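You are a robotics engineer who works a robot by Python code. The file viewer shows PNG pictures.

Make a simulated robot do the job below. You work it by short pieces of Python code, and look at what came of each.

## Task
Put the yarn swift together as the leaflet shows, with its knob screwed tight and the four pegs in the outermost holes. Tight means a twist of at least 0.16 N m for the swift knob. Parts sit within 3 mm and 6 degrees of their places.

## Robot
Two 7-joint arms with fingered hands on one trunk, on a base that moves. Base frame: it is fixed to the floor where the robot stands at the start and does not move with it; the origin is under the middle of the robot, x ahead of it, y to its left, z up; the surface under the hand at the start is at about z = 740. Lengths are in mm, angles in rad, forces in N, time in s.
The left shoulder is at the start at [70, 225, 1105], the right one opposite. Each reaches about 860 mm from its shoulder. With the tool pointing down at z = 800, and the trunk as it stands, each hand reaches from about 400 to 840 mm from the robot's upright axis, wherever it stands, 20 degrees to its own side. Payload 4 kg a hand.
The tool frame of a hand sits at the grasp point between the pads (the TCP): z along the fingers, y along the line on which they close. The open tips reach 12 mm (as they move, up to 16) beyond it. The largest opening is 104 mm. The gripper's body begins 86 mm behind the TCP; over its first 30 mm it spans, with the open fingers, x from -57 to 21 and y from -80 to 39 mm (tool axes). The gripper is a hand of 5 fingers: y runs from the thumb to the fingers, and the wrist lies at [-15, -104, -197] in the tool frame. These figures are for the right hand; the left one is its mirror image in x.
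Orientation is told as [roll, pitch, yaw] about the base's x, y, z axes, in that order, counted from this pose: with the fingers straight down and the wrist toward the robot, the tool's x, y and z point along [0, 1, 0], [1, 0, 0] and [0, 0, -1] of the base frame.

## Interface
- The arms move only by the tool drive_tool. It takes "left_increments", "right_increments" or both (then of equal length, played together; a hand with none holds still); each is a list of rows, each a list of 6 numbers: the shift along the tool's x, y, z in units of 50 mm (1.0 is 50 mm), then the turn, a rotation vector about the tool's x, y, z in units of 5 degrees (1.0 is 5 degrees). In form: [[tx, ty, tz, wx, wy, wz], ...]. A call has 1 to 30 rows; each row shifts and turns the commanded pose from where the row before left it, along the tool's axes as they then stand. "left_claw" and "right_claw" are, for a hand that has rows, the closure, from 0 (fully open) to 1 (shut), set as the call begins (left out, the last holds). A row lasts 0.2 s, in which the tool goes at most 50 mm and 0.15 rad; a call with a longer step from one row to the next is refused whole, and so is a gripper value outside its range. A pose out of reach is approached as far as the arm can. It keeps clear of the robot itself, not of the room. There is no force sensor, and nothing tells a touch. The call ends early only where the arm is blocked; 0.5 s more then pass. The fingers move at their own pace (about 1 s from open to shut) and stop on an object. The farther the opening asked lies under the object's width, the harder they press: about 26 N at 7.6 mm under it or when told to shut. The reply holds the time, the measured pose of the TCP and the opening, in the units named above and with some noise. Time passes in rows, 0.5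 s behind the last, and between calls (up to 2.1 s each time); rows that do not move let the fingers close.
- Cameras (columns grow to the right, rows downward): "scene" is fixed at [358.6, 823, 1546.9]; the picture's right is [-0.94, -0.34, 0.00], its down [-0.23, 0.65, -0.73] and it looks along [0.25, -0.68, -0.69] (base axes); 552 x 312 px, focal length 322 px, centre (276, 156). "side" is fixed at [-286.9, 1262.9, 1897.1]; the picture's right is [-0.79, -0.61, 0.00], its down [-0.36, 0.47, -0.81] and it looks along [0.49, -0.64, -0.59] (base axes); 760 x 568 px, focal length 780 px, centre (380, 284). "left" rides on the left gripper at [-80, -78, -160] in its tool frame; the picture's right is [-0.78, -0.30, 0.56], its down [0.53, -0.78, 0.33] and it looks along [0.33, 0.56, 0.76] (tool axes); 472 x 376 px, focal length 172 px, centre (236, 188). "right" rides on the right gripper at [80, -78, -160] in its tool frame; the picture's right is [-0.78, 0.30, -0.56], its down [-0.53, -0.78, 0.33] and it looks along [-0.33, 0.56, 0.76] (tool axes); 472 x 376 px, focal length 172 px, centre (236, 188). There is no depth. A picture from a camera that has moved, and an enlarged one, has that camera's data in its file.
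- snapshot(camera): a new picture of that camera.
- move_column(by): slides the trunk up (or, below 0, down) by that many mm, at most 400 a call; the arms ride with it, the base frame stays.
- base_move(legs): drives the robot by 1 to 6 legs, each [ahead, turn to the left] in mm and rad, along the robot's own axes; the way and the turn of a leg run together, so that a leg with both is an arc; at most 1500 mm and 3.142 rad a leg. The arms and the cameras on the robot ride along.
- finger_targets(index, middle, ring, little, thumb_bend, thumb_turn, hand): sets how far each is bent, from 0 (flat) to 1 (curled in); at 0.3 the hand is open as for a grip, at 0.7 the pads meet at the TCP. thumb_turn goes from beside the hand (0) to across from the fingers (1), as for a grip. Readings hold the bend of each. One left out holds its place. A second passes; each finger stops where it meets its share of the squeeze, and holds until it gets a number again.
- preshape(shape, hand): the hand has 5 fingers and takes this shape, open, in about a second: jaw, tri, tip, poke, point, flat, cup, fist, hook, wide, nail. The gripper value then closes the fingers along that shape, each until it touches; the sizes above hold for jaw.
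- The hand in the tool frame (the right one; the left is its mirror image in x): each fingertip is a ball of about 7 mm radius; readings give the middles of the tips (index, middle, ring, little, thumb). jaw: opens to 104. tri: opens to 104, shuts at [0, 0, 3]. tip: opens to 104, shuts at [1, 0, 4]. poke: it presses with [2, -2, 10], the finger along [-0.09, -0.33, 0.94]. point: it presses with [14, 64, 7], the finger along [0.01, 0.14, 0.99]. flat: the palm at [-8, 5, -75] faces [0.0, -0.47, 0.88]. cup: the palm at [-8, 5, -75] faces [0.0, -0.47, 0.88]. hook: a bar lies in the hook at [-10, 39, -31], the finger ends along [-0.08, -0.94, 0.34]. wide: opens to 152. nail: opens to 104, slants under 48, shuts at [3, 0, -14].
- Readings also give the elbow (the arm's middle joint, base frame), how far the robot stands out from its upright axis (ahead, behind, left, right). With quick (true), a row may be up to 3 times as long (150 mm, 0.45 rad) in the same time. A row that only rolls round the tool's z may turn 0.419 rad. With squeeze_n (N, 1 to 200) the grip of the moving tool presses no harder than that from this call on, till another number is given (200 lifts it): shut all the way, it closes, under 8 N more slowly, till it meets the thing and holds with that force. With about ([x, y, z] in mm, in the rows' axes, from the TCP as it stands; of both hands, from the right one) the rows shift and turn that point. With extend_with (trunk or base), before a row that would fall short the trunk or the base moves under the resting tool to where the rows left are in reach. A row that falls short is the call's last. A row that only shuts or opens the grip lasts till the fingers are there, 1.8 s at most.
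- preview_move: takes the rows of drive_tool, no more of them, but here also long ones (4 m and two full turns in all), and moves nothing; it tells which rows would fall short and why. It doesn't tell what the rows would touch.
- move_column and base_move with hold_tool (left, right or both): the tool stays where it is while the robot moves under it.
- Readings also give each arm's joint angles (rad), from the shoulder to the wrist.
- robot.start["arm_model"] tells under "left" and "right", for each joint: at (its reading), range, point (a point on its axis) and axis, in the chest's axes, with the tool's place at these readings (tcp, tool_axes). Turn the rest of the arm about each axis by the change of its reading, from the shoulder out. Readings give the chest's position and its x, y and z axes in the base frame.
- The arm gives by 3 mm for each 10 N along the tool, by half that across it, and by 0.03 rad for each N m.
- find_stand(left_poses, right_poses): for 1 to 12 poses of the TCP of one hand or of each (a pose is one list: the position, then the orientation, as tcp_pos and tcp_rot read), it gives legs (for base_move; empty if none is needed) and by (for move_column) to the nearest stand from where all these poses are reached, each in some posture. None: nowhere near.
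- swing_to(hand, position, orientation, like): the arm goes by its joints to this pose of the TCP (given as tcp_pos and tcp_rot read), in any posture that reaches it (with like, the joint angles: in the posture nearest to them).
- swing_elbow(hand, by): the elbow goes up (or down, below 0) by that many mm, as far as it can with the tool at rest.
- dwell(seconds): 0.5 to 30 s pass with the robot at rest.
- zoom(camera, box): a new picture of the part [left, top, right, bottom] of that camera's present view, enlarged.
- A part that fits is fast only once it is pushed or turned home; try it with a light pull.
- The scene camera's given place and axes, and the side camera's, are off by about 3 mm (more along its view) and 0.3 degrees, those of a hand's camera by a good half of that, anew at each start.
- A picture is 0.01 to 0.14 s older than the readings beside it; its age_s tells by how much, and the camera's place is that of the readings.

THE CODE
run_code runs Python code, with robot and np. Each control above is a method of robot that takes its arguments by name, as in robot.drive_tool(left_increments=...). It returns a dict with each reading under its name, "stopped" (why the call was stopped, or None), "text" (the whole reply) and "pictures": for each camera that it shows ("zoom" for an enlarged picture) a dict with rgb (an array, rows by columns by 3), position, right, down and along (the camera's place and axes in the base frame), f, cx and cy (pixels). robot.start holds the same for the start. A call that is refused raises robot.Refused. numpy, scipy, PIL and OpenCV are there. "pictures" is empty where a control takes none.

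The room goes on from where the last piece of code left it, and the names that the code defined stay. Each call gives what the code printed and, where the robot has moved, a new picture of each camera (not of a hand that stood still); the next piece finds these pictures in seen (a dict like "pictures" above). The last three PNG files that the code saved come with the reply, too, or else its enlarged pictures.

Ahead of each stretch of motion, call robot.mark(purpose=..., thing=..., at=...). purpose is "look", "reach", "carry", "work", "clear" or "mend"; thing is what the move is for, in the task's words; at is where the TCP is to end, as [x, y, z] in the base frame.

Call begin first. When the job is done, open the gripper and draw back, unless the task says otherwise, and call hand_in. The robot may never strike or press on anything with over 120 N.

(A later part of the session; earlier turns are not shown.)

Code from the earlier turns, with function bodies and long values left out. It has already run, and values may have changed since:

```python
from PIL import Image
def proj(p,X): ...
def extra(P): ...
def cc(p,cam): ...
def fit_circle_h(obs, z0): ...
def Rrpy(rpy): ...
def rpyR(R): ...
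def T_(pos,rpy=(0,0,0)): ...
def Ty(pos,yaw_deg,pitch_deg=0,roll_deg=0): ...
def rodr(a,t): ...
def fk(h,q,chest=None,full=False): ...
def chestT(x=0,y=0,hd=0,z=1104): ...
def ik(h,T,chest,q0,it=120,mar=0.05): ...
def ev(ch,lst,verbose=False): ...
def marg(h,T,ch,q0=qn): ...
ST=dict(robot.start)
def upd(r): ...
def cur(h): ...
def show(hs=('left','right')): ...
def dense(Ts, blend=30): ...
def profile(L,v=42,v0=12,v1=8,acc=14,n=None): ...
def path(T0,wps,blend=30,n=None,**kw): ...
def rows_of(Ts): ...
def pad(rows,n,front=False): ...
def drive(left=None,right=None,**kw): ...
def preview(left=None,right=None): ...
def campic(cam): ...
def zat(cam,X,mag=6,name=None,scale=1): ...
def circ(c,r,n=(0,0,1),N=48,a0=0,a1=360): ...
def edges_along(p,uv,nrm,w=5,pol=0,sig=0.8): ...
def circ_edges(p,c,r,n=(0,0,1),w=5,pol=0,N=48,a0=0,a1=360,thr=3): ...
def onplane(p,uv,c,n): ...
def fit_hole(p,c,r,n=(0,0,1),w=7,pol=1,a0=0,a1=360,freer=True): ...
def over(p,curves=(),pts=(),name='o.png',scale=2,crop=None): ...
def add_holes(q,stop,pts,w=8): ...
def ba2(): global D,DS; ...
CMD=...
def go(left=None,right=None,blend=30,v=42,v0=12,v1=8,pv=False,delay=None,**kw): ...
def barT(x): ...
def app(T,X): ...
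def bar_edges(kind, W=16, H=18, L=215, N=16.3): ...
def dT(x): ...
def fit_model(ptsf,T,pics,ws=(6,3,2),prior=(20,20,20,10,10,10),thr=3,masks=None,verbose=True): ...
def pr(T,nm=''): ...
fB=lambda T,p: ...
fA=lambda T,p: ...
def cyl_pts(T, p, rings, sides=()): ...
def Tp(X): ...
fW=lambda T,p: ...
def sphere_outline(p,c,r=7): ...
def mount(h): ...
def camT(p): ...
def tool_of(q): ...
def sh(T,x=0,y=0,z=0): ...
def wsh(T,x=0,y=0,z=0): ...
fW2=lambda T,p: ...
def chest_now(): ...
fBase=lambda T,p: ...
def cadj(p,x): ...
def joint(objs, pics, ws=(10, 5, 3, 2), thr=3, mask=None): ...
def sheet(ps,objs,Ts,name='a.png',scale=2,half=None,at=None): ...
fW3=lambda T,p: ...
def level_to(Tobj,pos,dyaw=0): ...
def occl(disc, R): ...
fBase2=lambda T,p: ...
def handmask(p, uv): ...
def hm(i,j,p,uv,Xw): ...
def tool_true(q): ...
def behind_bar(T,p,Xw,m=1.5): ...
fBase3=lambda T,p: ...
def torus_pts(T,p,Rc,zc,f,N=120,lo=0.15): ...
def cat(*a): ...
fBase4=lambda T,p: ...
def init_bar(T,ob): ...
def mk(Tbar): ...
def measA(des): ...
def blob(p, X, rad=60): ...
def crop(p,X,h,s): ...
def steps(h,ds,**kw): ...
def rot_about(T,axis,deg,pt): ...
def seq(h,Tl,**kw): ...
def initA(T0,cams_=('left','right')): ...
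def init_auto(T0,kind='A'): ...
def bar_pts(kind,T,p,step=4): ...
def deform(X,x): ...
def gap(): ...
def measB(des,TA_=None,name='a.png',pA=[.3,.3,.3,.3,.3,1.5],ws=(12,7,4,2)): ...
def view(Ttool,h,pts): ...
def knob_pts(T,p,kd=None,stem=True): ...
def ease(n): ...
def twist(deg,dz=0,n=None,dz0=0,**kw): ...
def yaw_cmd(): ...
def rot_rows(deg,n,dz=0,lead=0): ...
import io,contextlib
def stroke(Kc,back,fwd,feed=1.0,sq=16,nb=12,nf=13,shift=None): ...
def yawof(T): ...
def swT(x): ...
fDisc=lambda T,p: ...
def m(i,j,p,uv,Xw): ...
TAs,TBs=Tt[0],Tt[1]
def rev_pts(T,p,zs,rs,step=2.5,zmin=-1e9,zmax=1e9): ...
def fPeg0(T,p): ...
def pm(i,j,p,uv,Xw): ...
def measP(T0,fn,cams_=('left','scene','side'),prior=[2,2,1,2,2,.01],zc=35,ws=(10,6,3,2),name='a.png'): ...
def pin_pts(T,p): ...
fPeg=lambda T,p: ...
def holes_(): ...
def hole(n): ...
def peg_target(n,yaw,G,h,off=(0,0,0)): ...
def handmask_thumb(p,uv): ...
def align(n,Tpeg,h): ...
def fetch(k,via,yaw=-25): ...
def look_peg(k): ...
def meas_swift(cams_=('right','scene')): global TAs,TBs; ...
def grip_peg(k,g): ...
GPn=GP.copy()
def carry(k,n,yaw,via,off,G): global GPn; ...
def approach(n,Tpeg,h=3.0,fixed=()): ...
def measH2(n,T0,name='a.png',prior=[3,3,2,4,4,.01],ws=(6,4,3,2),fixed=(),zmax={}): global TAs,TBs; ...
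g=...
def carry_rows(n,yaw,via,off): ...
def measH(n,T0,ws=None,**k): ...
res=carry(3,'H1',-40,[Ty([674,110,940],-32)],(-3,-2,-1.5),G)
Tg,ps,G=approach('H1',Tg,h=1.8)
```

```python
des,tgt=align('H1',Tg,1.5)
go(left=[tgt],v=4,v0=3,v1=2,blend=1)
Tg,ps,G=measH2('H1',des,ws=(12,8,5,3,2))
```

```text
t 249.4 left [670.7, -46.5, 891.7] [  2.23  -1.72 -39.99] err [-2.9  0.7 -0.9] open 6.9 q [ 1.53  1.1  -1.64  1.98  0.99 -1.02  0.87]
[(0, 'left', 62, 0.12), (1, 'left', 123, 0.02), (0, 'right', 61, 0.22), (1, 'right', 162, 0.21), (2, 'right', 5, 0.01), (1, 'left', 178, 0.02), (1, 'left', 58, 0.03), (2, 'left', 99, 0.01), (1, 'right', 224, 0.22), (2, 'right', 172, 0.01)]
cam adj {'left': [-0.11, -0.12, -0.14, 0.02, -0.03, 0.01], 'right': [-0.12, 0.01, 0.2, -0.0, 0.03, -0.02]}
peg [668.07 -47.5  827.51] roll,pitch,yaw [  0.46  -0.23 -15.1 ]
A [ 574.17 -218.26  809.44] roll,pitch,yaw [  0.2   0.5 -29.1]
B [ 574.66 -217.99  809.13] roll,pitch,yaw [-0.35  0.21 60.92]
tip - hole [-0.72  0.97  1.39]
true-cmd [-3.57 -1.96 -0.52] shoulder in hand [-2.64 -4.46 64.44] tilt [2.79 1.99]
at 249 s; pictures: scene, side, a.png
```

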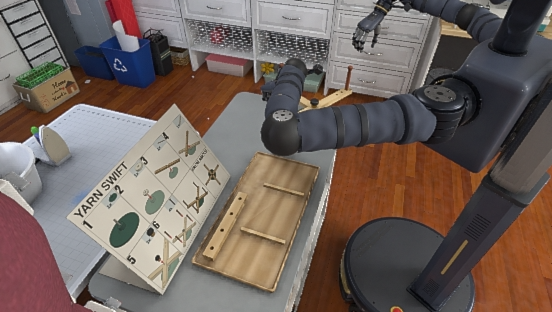

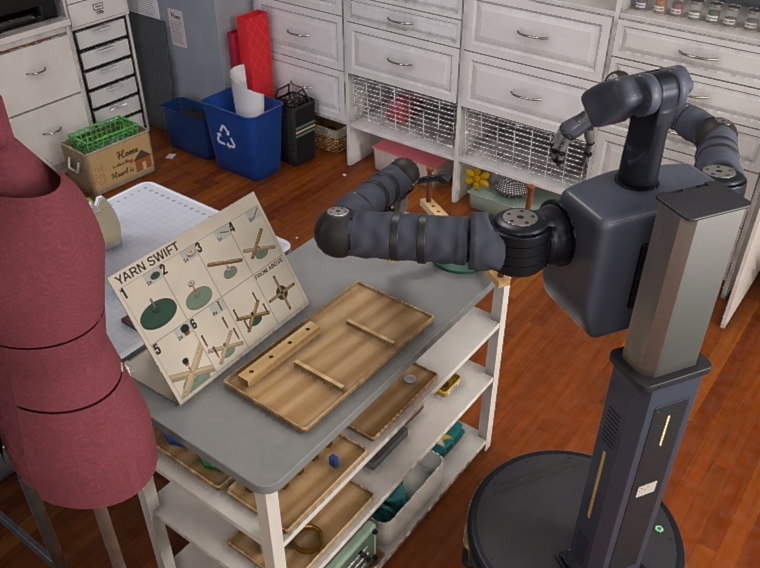

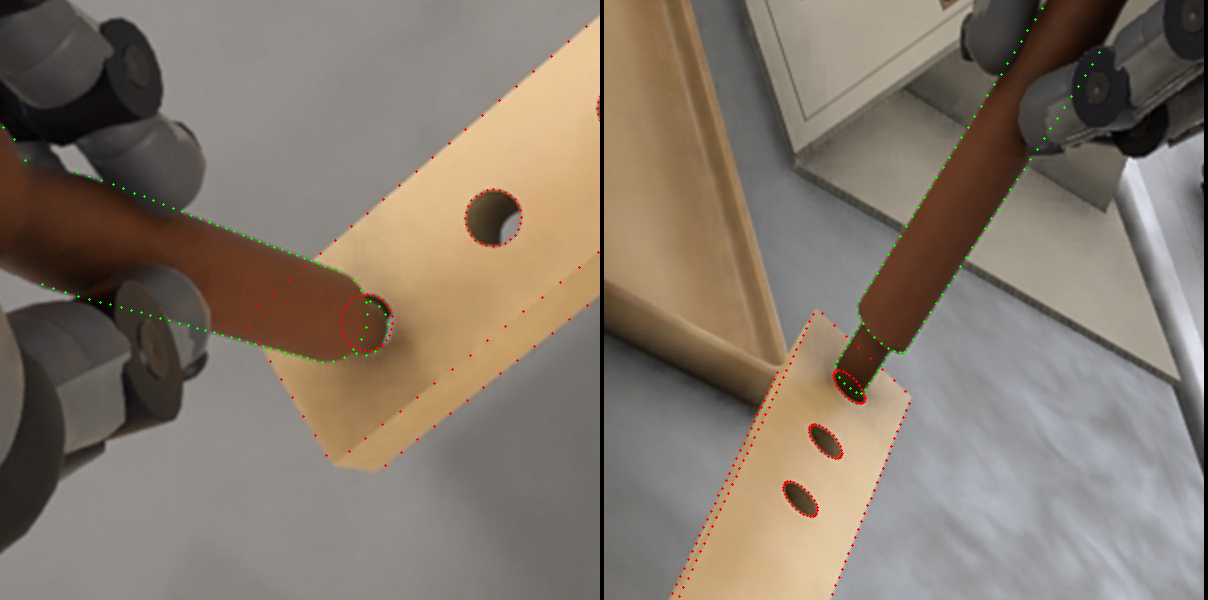

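```python
r=steps('left',[(0.45,-0.55,-0.6)])
Tg,ps,G=measH2('H1',wsh(Tg,0.7,-0.9,-0.6),ws=(8,5,3,2))
```

```text
t 249.9 left [671.3, -47.7, 892.2] [  2.23  -1.72 -39.99] err [-2.7  0.1  0.2] open 6.9
[(0, 'left', 61, 0.14), (1, 'left', 123, 0.02), (0, 'right', 60, 0.19), (1, 'right', 155, 0.21), (2, 'right', 5, 0.02), (1, 'left', 178, 0.02), (1, 'left', 58, 0.05), (2, 'left', 98, 0.01), (1, 'right', 219, 0.19), (2, 'right', 172, 0.01)]
cam adj {'left': [-0.15, -0.26, -0.14, 0.04, -0.03, 0.03], 'right': [-0.14, 0.14, 0.27, -0.02, 0.03, -0.02]}
peg [668.64 -48.34 827.05] roll,pitch,yaw [  0.43  -0.19 -15.1 ]
A [ 574.16 -218.22  809.48] roll,pitch,yaw [  0.19   0.44 -29.11]
B [ 574.71 -217.97  809.12] roll,pitch,yaw [-0.27  0.19 60.9 ]
tip - hole [-0.17  0.11  1.08]
true-cmd [-3.46 -2.27 -0.37] shoulder in hand [-2.58 -4.45 64.46] tilt [2.7  1.98]
at 250 s; pictures: scene, side, a.png
```

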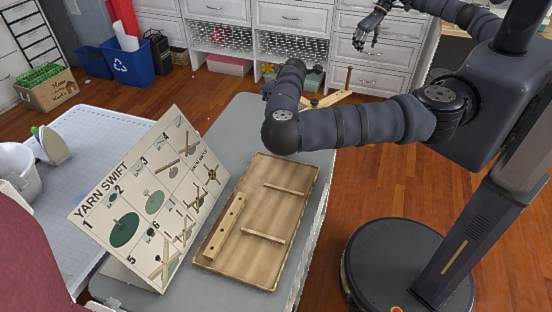

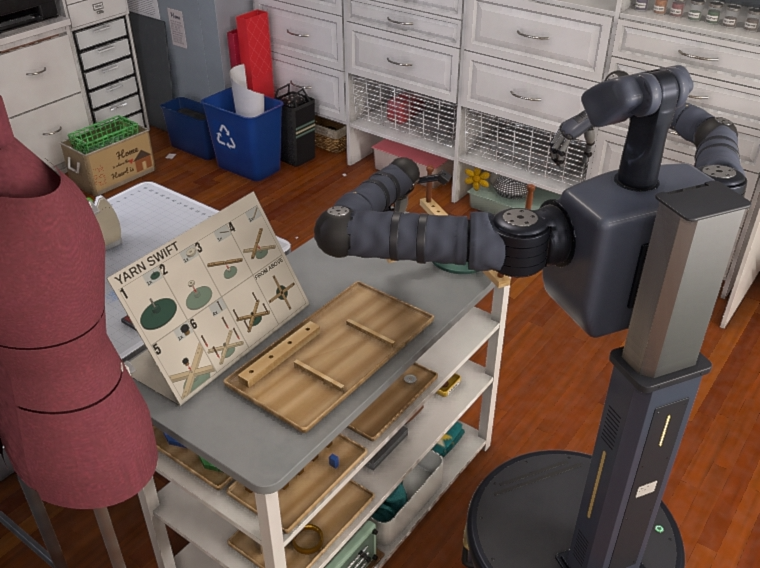

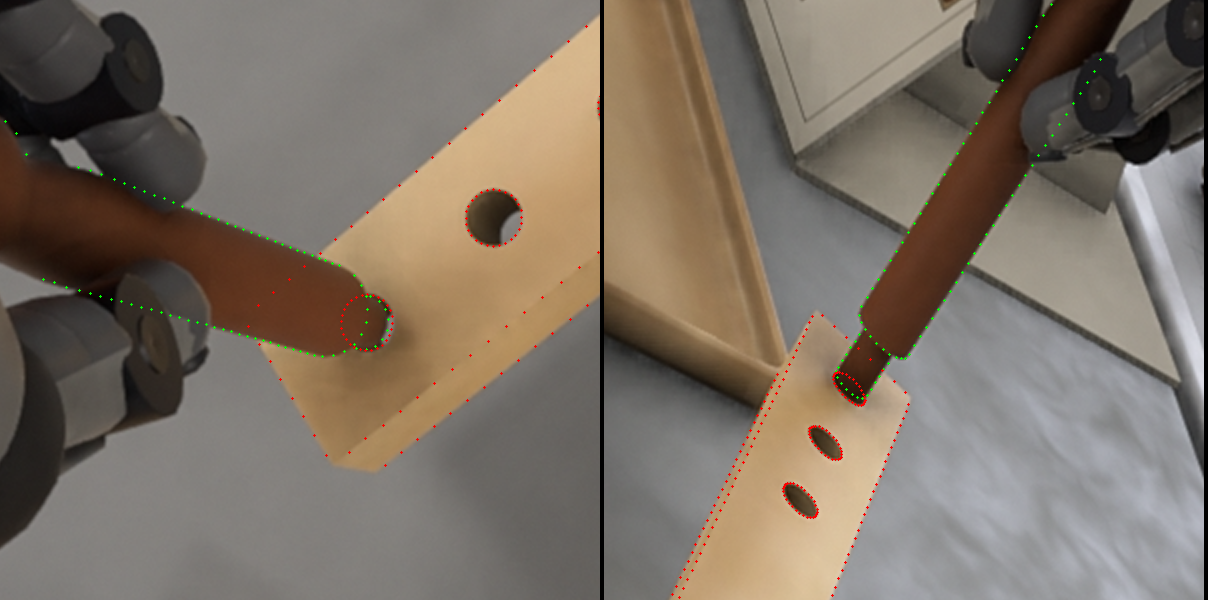

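```python
r=steps('left',[(0,0,-1.5),(0,0,-2.5),(0,0,-2.5)])
Tg,ps,G=measH2('H1',wsh(Tg,z=-6.5),ws=(10,6,3,2))
```

```text
t 251.0 left [672.9, -47.2, 886.0] [  2.23  -1.72 -39.99] err [-1.1  0.6  0.5] open 6.9
[(0, 'left', 54, 0.07), (1, 'left', 122, 0.02), (0, 'right', 53, 0.07), (1, 'right', 141, 0.24), (2, 'right', 5, 0.01), (1, 'left', 177, 0.02), (1, 'left', 56, 0.05), (2, 'left', 90, 0.04), (1, 'right', 211, 0.23), (2, 'right', 171, 0.02)]
cam adj {'left': [-0.08, -0.14, -0.18, 0.02, -0.02, 0.02], 'right': [0.03, 0.2, 0.12, -0.01, 0.03, -0.01]}
peg [668.19 -48.74 821.43] roll,pitch,yaw [  0.52   0.01 -15.1 ]
A [ 574.14 -218.23  809.44] roll,pitch,yaw [  0.16   0.16 -29.17]
B [ 574.68 -217.96  809.17] roll,pitch,yaw [-0.18  0.1  60.91]
tip - hole [-0.79 -0.13 -3.56]
true-cmd [-3.91 -2.89  0.54] shoulder in hand [-2.44 -4.64 64.48] tilt [2.59 2.19]
at 251 s; pictures: scene, left, side, a.png
```

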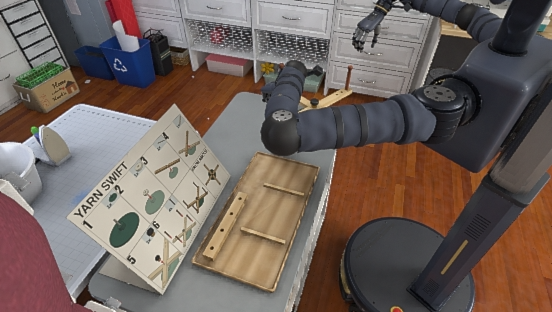

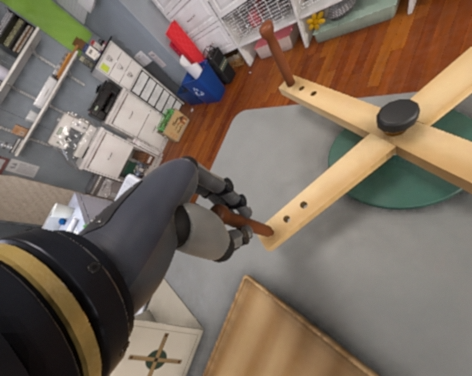

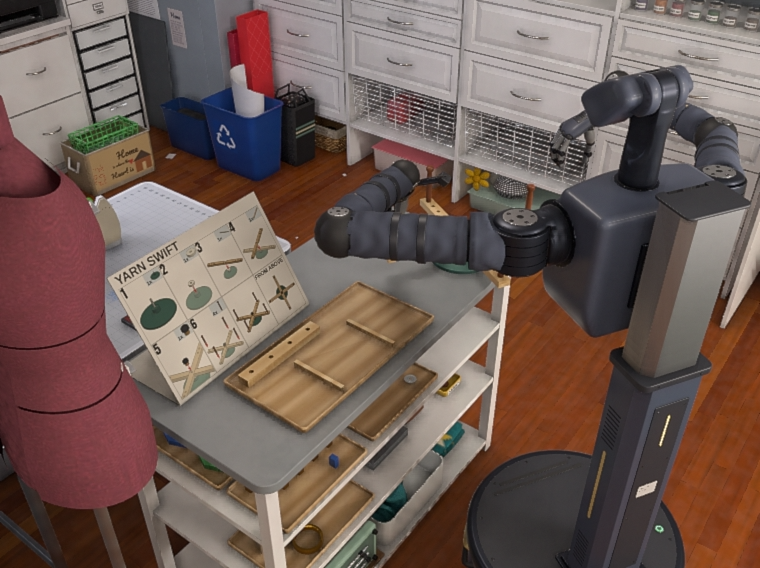

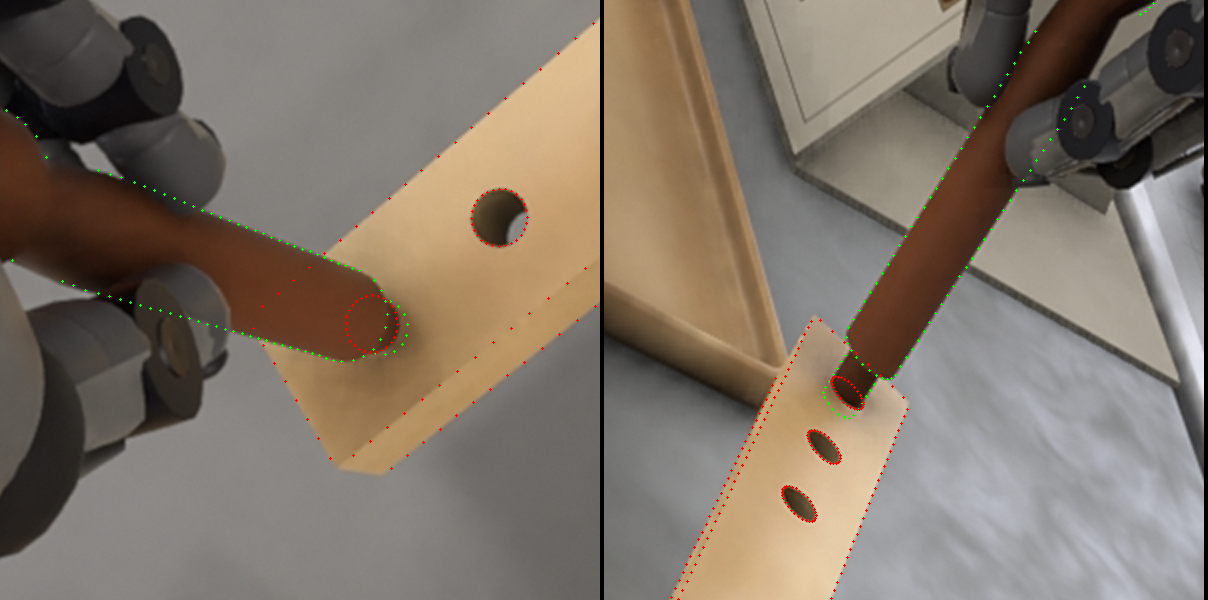

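```python
r=steps('left',[(0.4,0.1,-3.5),(0,0,-4.0),(0,0,-3.5),(0,0,-2.0),(0,0,-1.2)])
Tg,ps,G=measH2('H1',wsh(Tg,z=-13.6),ws=(10,6,3,2))
```

```text
t 252.5 left [672.1, -47.6, 870.5] [  2.23  -1.72 -39.99] err [-2.3  0.1 -0.8] open 7.3
[(0, 'left', 45, 0.04), (1, 'left', 116, 0.02), (0, 'right', 36, 0.03), (1, 'right', 144, 0.2), (2, 'right', 5, 0.01), (1, 'left', 167, 0.02), (1, 'left', 43, 0.05), (2, 'left', 76, 0.01), (1, 'right', 203, 0.17), (2, 'right', 167, 0.02)]
cam adj {'left': [-0.06, -0.29, 0.13, 0.07, 0.02, 0.03], 'right': [-0.33, 0.05, 0.25, -0.04, -0.03, 0.01]}
peg [669.23 -48.22 806.64] roll,pitch,yaw [  0.2  -0.4 -15.1]
A [ 574.3  -218.19  809.49] roll,pitch,yaw [  0.21  -0.99 -29.18]
B [ 574.56 -217.98  809.13] roll,pitch,yaw [ 0.86  0.06 60.93]
tip - hole [  0.13   0.27 -14.49]
true-cmd [-4.01 -2.59 -0.64] shoulder in hand [-1.77 -4.1  63.94] tilt [2.75 1.69]
at 253 s; pictures: scene, left, side, a.png
```

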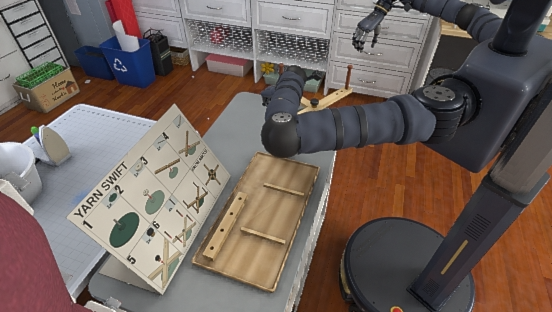

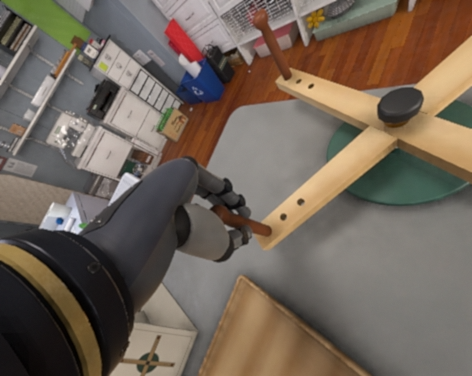

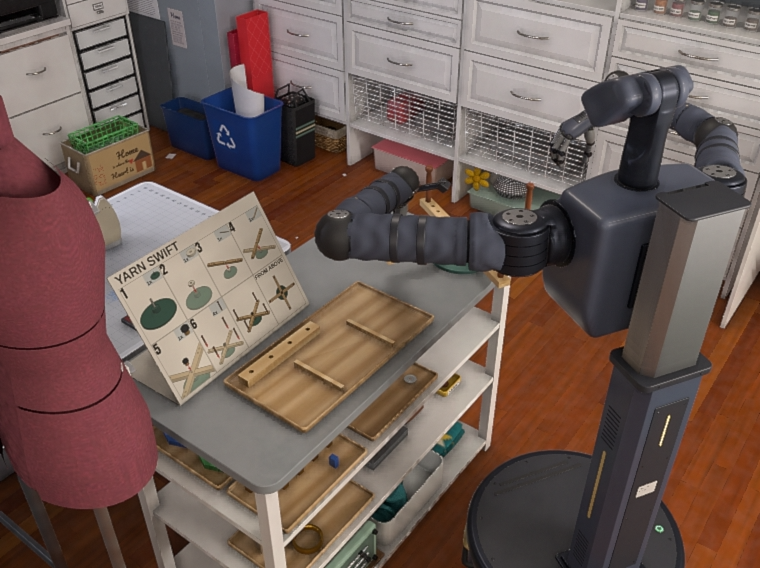

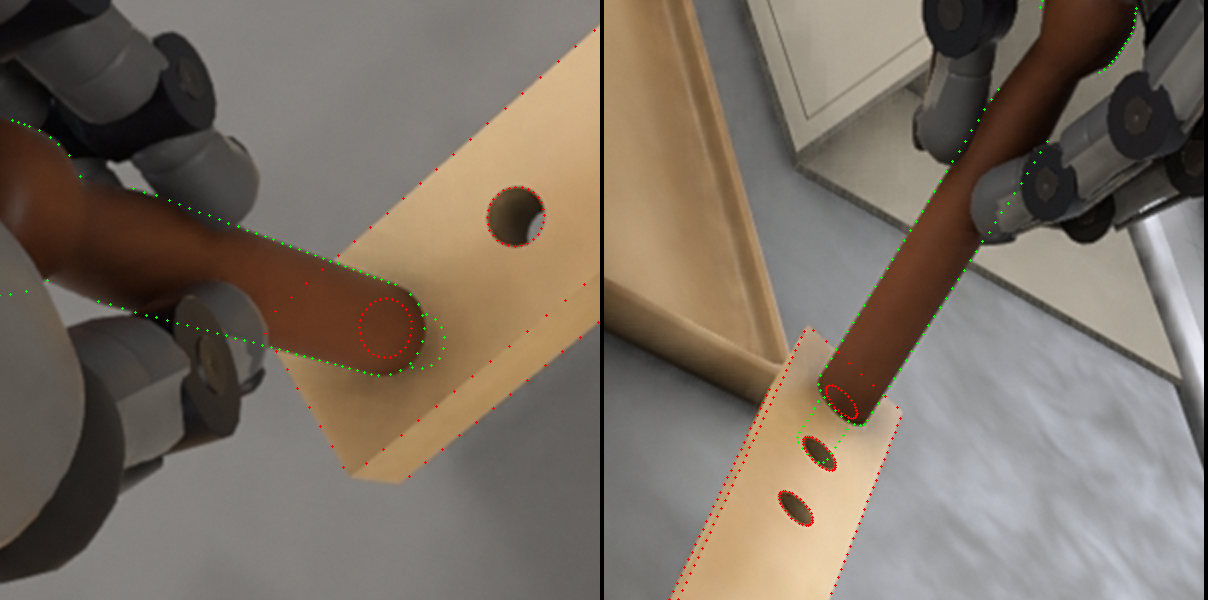

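```python
Tend=Ty([610,170,1015],-30)
robot.mark(purpose='clear',thing='peg 4 and the yarn swift',at=[610.0,170.0,1015.0])
W_=[wsh(CMD['left'],z=120),Tend]
print(robot.preview_move(left_increments=rows_of(path(CMD['left'],W_,blend=[40],v=47)))['text'][:200])
r=drive(left=[[0]*6],left_claw=0.57)
go(left=W_,blend=[40],v=47,left_claw=0.3)
```

```text
every row is in reach
left fingertips at the last pose, as now bent (base frame): [[609.0, 159.0, 1012.0], [619.0, 175.0, 1012.0], [615.0, 194.0, 1082.0], [621.0, 204.0, 1086.0], [596.0, 176.0, 1014.0
t 257.2 left [607.5, 169.1, 1017.2] [  0.34  -0.17 -30.02] err [-2.5 -0.9  2.2] open 71.5 q [ 1.75  1.79 -1.38  2.26  1.47 -1.31  0.49]
at 257 s; pictures: scene, left, side
```

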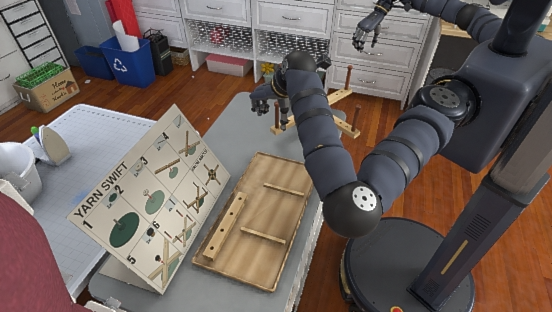

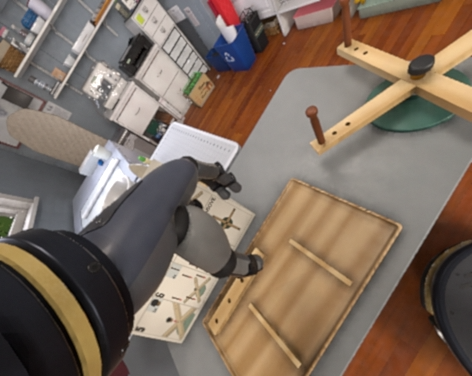

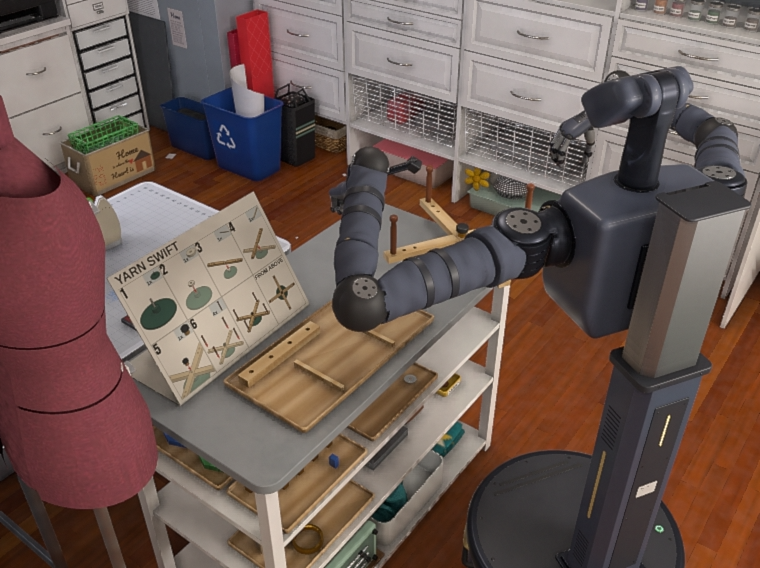

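```python
meas_swift(('right',))
rows=[]
views={'H1':('right','side','left'),'H2':('right','scene'),'H3':('right','scene'),'H4':('right','side','left')}
ims=[]
for n,cs in views.items():
    H=hole(n)
    pics=[zat(c_,H+[0,0,45],4.5 if c_ in('right','left') else 6) for c_ in cs]
    i,y=holes_()[n];Tb=(TAs,TBs)[i]
    T0=Tp(H)
    def m(k,j,p,uv,Xw):
        if k==0: return (Xw[:,2]>H[2]+0.1)&hm(k,j,p,uv,Xw)
        return hm(k,j,p,uv,Xw)&(np.linalg.norm(Xw[:,:2]-H[:2],axis=1)>14)&(np.linalg.norm(Xw[:,:2]-H[:2],axis=1)<90)
    with contextlib.redirect_stdout(io.StringIO()):
        (Tb1,),pp=joint([((fA,fB)[i],Tb,[.3,.3,.4,.3,.3,.3])],pics,ws=(14,8,3),mask=lambda k,j,p,uv,Xw:m(1,j,p,uv,Xw))
        Ts,pp=joint([(fPeg,T0,[2,2,3,4,4,.01]),((fA,fB)[i],Tb1,[.3,.3,.4,.3,.3,.3])],pp,ws=(7,4,2),mask=m)
    Hh=app(Ts[1],[0,y,0])[0]
    print(n,'shoulder-hole',np.round(Ts[0][:3,3]-Hh,2),'tilt',round(float(np.degrees(np.arccos(Ts[0][2,2]))),2))
    for p in pp[:2]:
        u,v=proj(p,H+[0,0,45]);Hh_,Ww=p['rgb'].shape[:2];hf=150
        u=int(min(max(u,hf),Ww-hf));v=int(min(max(v,hf),Hh_-hf))
        ims.append(np.array(Image.fromarray(p['rgb'][v-hf:v+hf,u-hf:u+hf]).resize((450,450),Image.LANCZOS)))
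Image.fromarray(np.vstack([np.hstack(ims[0::2]),np.hstack(ims[1::2])])).save('pegs.png')
a=zat('right',[574.5,-218,830],1.6)['rgb'];b=zat('right',[574.5,-218,805],5)['rgb'];c=zat('left',[574.5,-218,805],4)['rgb']
Image.fromarray(np.hstack([a,b,c])).resize((2124,564),Image.LANCZOS).save('swift.png')
Image.fromarray(robot.zoom(camera='side',box=[100,185,320,410])['pictures']['zoom']['rgb']).resize((1100,1120),Image.LANCZOS).save('leaf.png')
```

```text
A [ 574.37 -218.12  809.27] roll,pitch,yaw [  0.21   0.05 -28.8 ]
B [ 574.5  -218.23  809.34] roll,pitch,yaw [-0.18  0.14 61.26]
H1 shoulder-hole [0.24 0.05 0.92] tilt 0.07
H2 shoulder-hole [ 0.27 -0.66  2.1 ] tilt 0.44
H3 shoulder-hole [0.27 0.17 0.44] tilt 0.13
H4 shoulder-hole [-0.49  0.07  0.22] tilt 0.29
at 257 s; pictures: pegs.png, leaf.png
```

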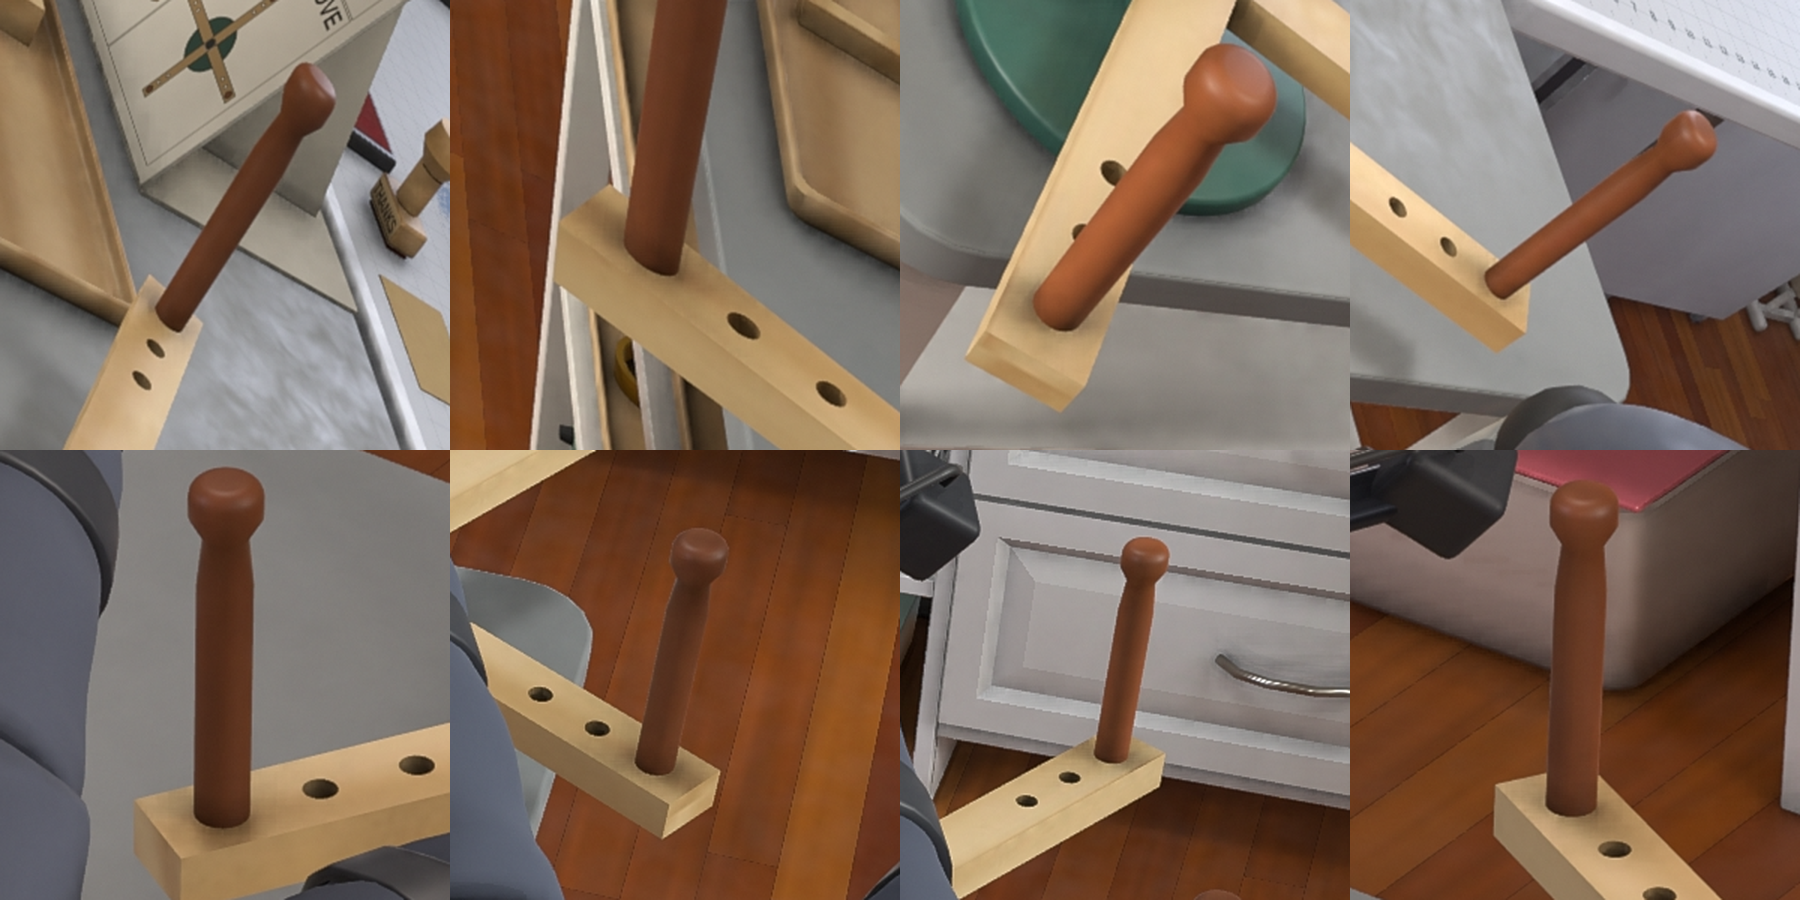

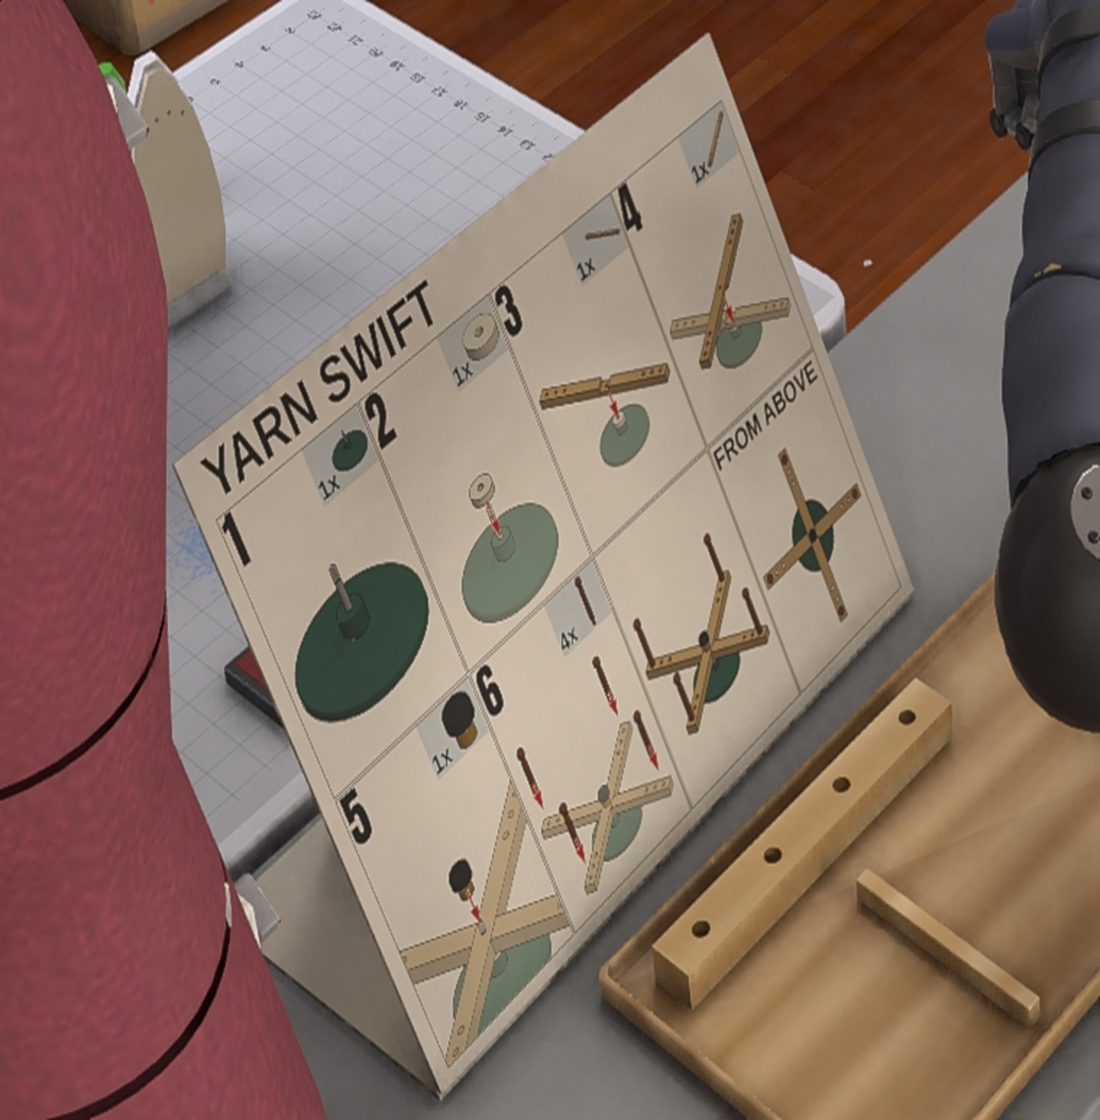

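```python
allims=[]
for n,cs in {'H2':('right','scene'),'H1':('right','side')}.items():
    H=hole(n)
    pics=[zat(c_,H+[0,0,15],6) for c_ in cs]
    i,y=holes_()[n];Tb=(TAs,TBs)[i]
    T0=Tp(H)
    def hid(p,Xw,T):
        Ti=np.linalg.inv(T);o=app(Ti,p['position'])[0];X=app(Ti,Xw);d=X-o
        t=np.clip(-(d[:,:2]@o[:2])/np.maximum((d[:,:2]**2).sum(1),1e-9),0,1);Q=o+d*t[:,None]
        zc=np.clip(Q[:,2],-1,108);t=np.clip((zc-o[2])/d[:,2],0,1);Q=o+d*t[:,None]
        return np.hypot(Q[:,0],Q[:,1])<10
    def m(k,j,p,uv,Xw):
        if k==0: return (app(np.linalg.inv(T0),Xw)[:,2]>-0.5)&(Xw[:,2]<H[2]+60)&(np.linalg.norm(Xw[:,:2]-H[:2],axis=1)>6.5)
        return ~hid(p,Xw,T0)&(np.linalg.norm(Xw[:,:2]-H[:2],axis=1)<75)
    with contextlib.redirect_stdout(io.StringIO()):
        (Tb1,),pp=joint([((fA,fB)[i],Tb,[.3,.3,.4,.3,.3,.3])],pics,ws=(14,8,3),mask=lambda k,j,p,uv,Xw:m(1,j,p,uv,Xw))
    T0=Tp(app(Tb1,[0,y,0])[0])
    objs=[(fPeg,T0,[2,2,3,4,4,.01]),((fA,fB)[i],Tb1,[.3,.3,.4,.3,.3,.3])]
    Ts,pp=joint(objs,pp,ws=(9,6,4,2),mask=m)
    Hh=app(Ts[1],[0,y,0])[0]
    print(n,'shoulder-hole',np.round(Ts[0][:3,3]-Hh,2),'tilt',round(float(np.degrees(np.arccos(Ts[0][2,2]))),2))
    sheet(pp,objs,[Tp(Hh),Ts[1]],half=80,at=H+[0,0,5],scale=5,name='s%s.png'%n)
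Image.open('swift.png').save('swift2.png')
```

```text
[(0, 'right', 59, 0.02), (1, 'right', 109, 0.03), (0, 'scene', 54, 0.17), (1, 'scene', 130, 0.24)]
cam adj {'right': [-0.07, 0.15, -0.04, -0.02, -0.03, 0.01], 'scene': [0.0, -0.01, 0.0, -0.0, 0.0, -0.0]}
H2 shoulder-hole [ 0.36 -0.05  0.04] tilt 1.17
[(0, 'right', 58, 0.0), (1, 'right', 114, 0.24), (0, 'side', 58, 0.04), (1, 'side', 124, 0.02)]
cam adj {'right': [-0.09, 0.29, 0.26, -0.03, -0.0, -0.0], 'side': [-0.0, -0.01, 0.0, -0.0, 0.0, -0.0]}
H1 shoulder-hole [0.23 0.1  0.07] tilt 0.14
at 257 s; pictures: sH2.png, sH1.png
```

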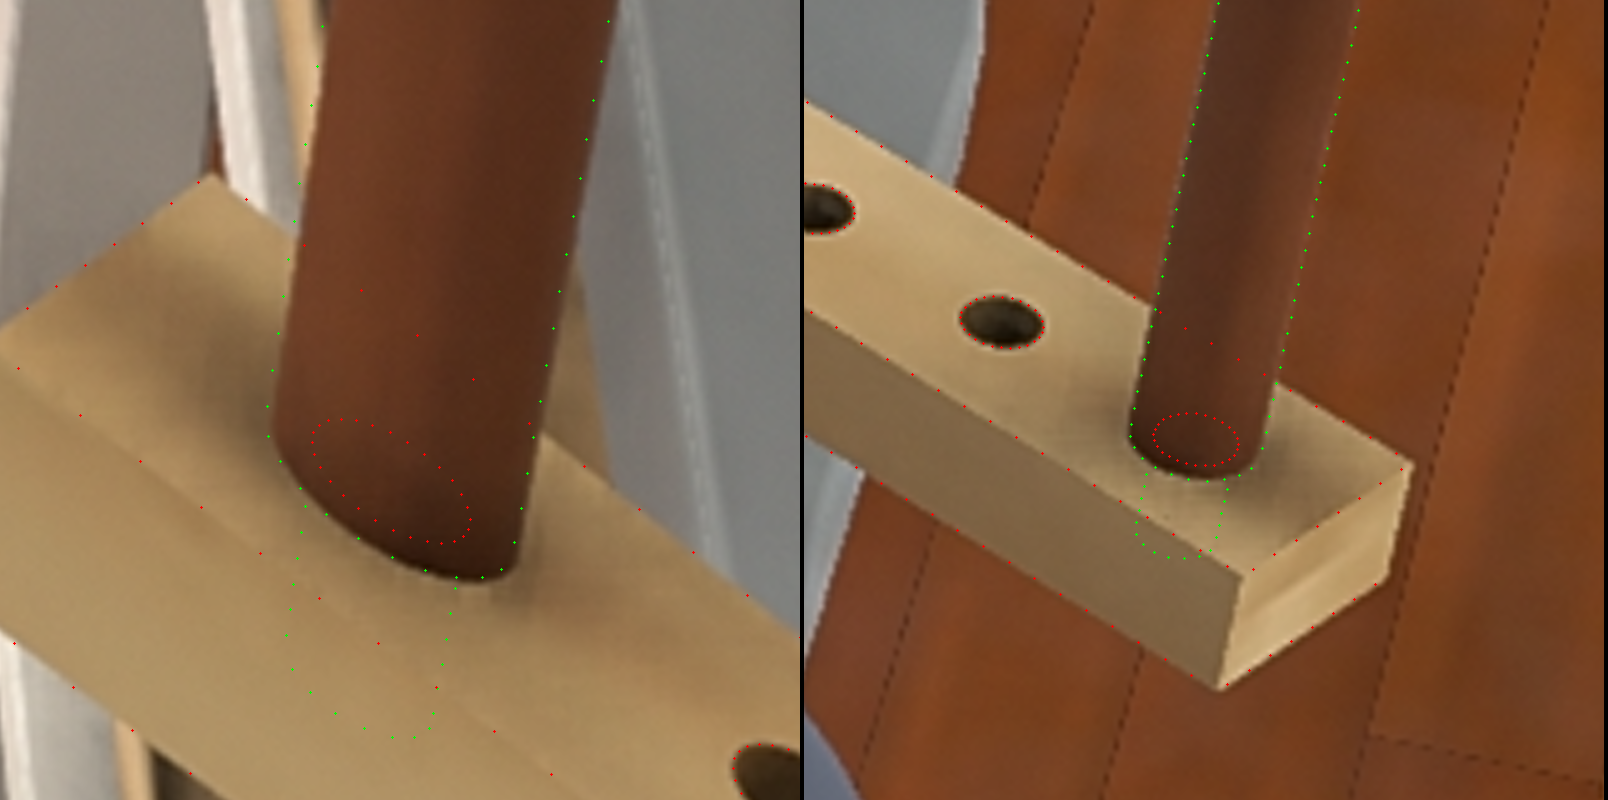

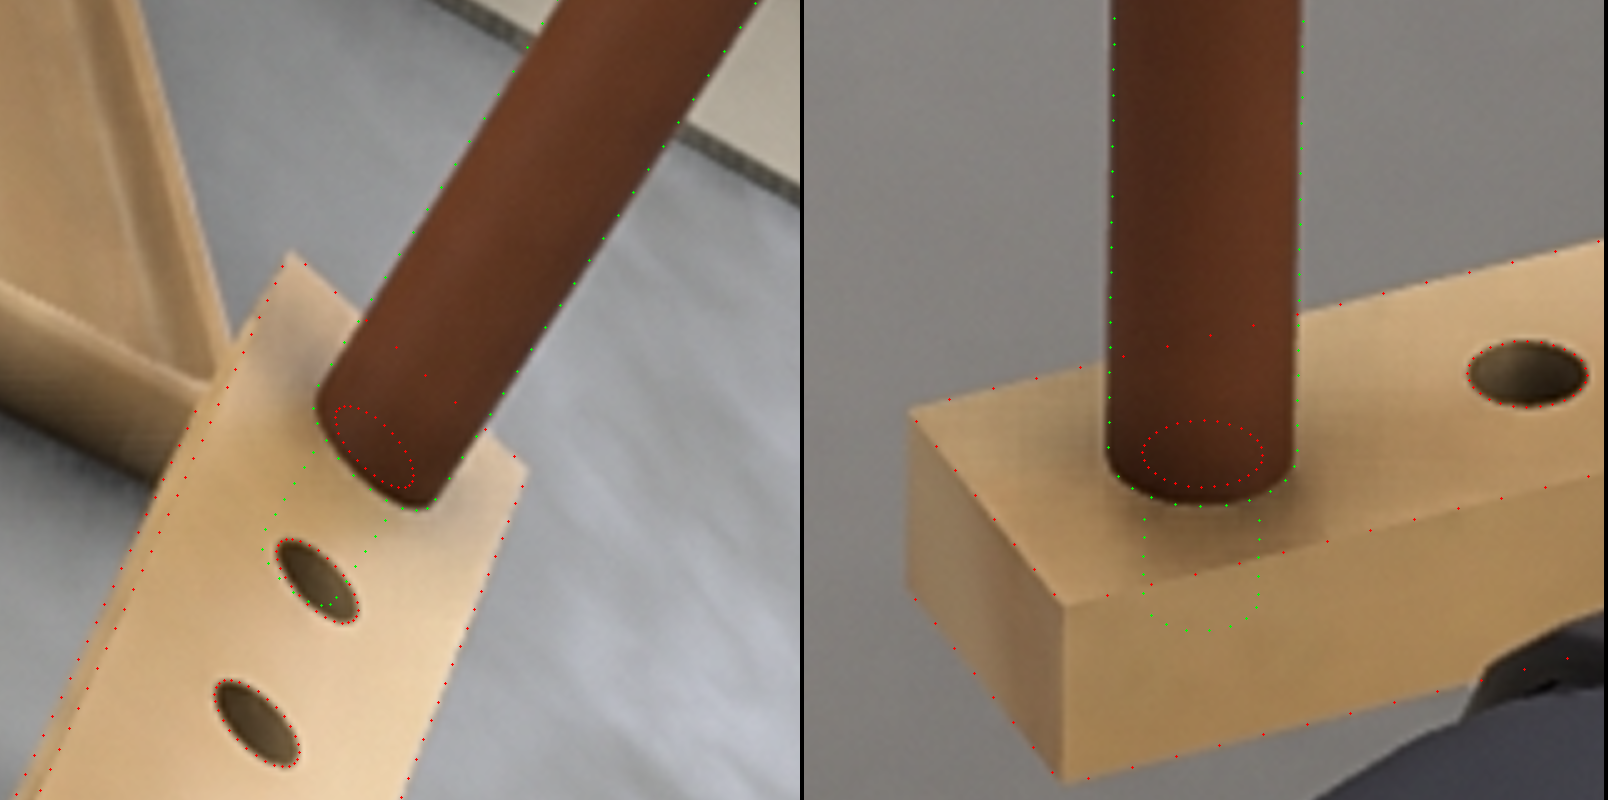

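```python
a=zat('right',[574.5,-218,830],1.5)['rgb'];b=zat('right',[574.5,-218,805],6)['rgb'];c=zat('left',[574.5,-218,805],5)['rgb']
Image.fromarray(np.hstack([a,b,c])).save('final.png')
print(ST['left_opening'],ST.get('right_opening'),CMD['right'][:3,3])
```

```text
71.5 56.9 [ 445. -545.  930.]
at 257 s; pictures: final.png
```

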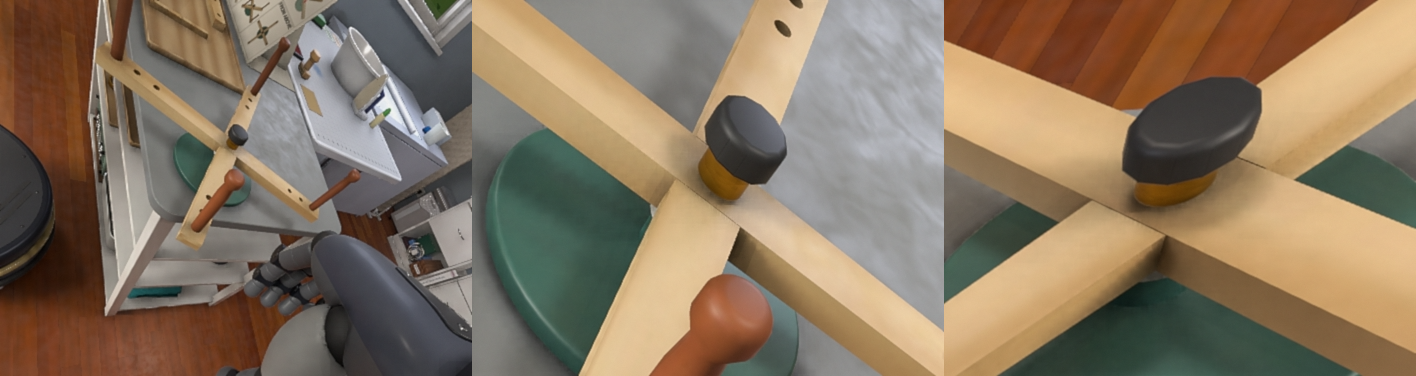

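Request:
hand_in()

```text
Handed in.
```

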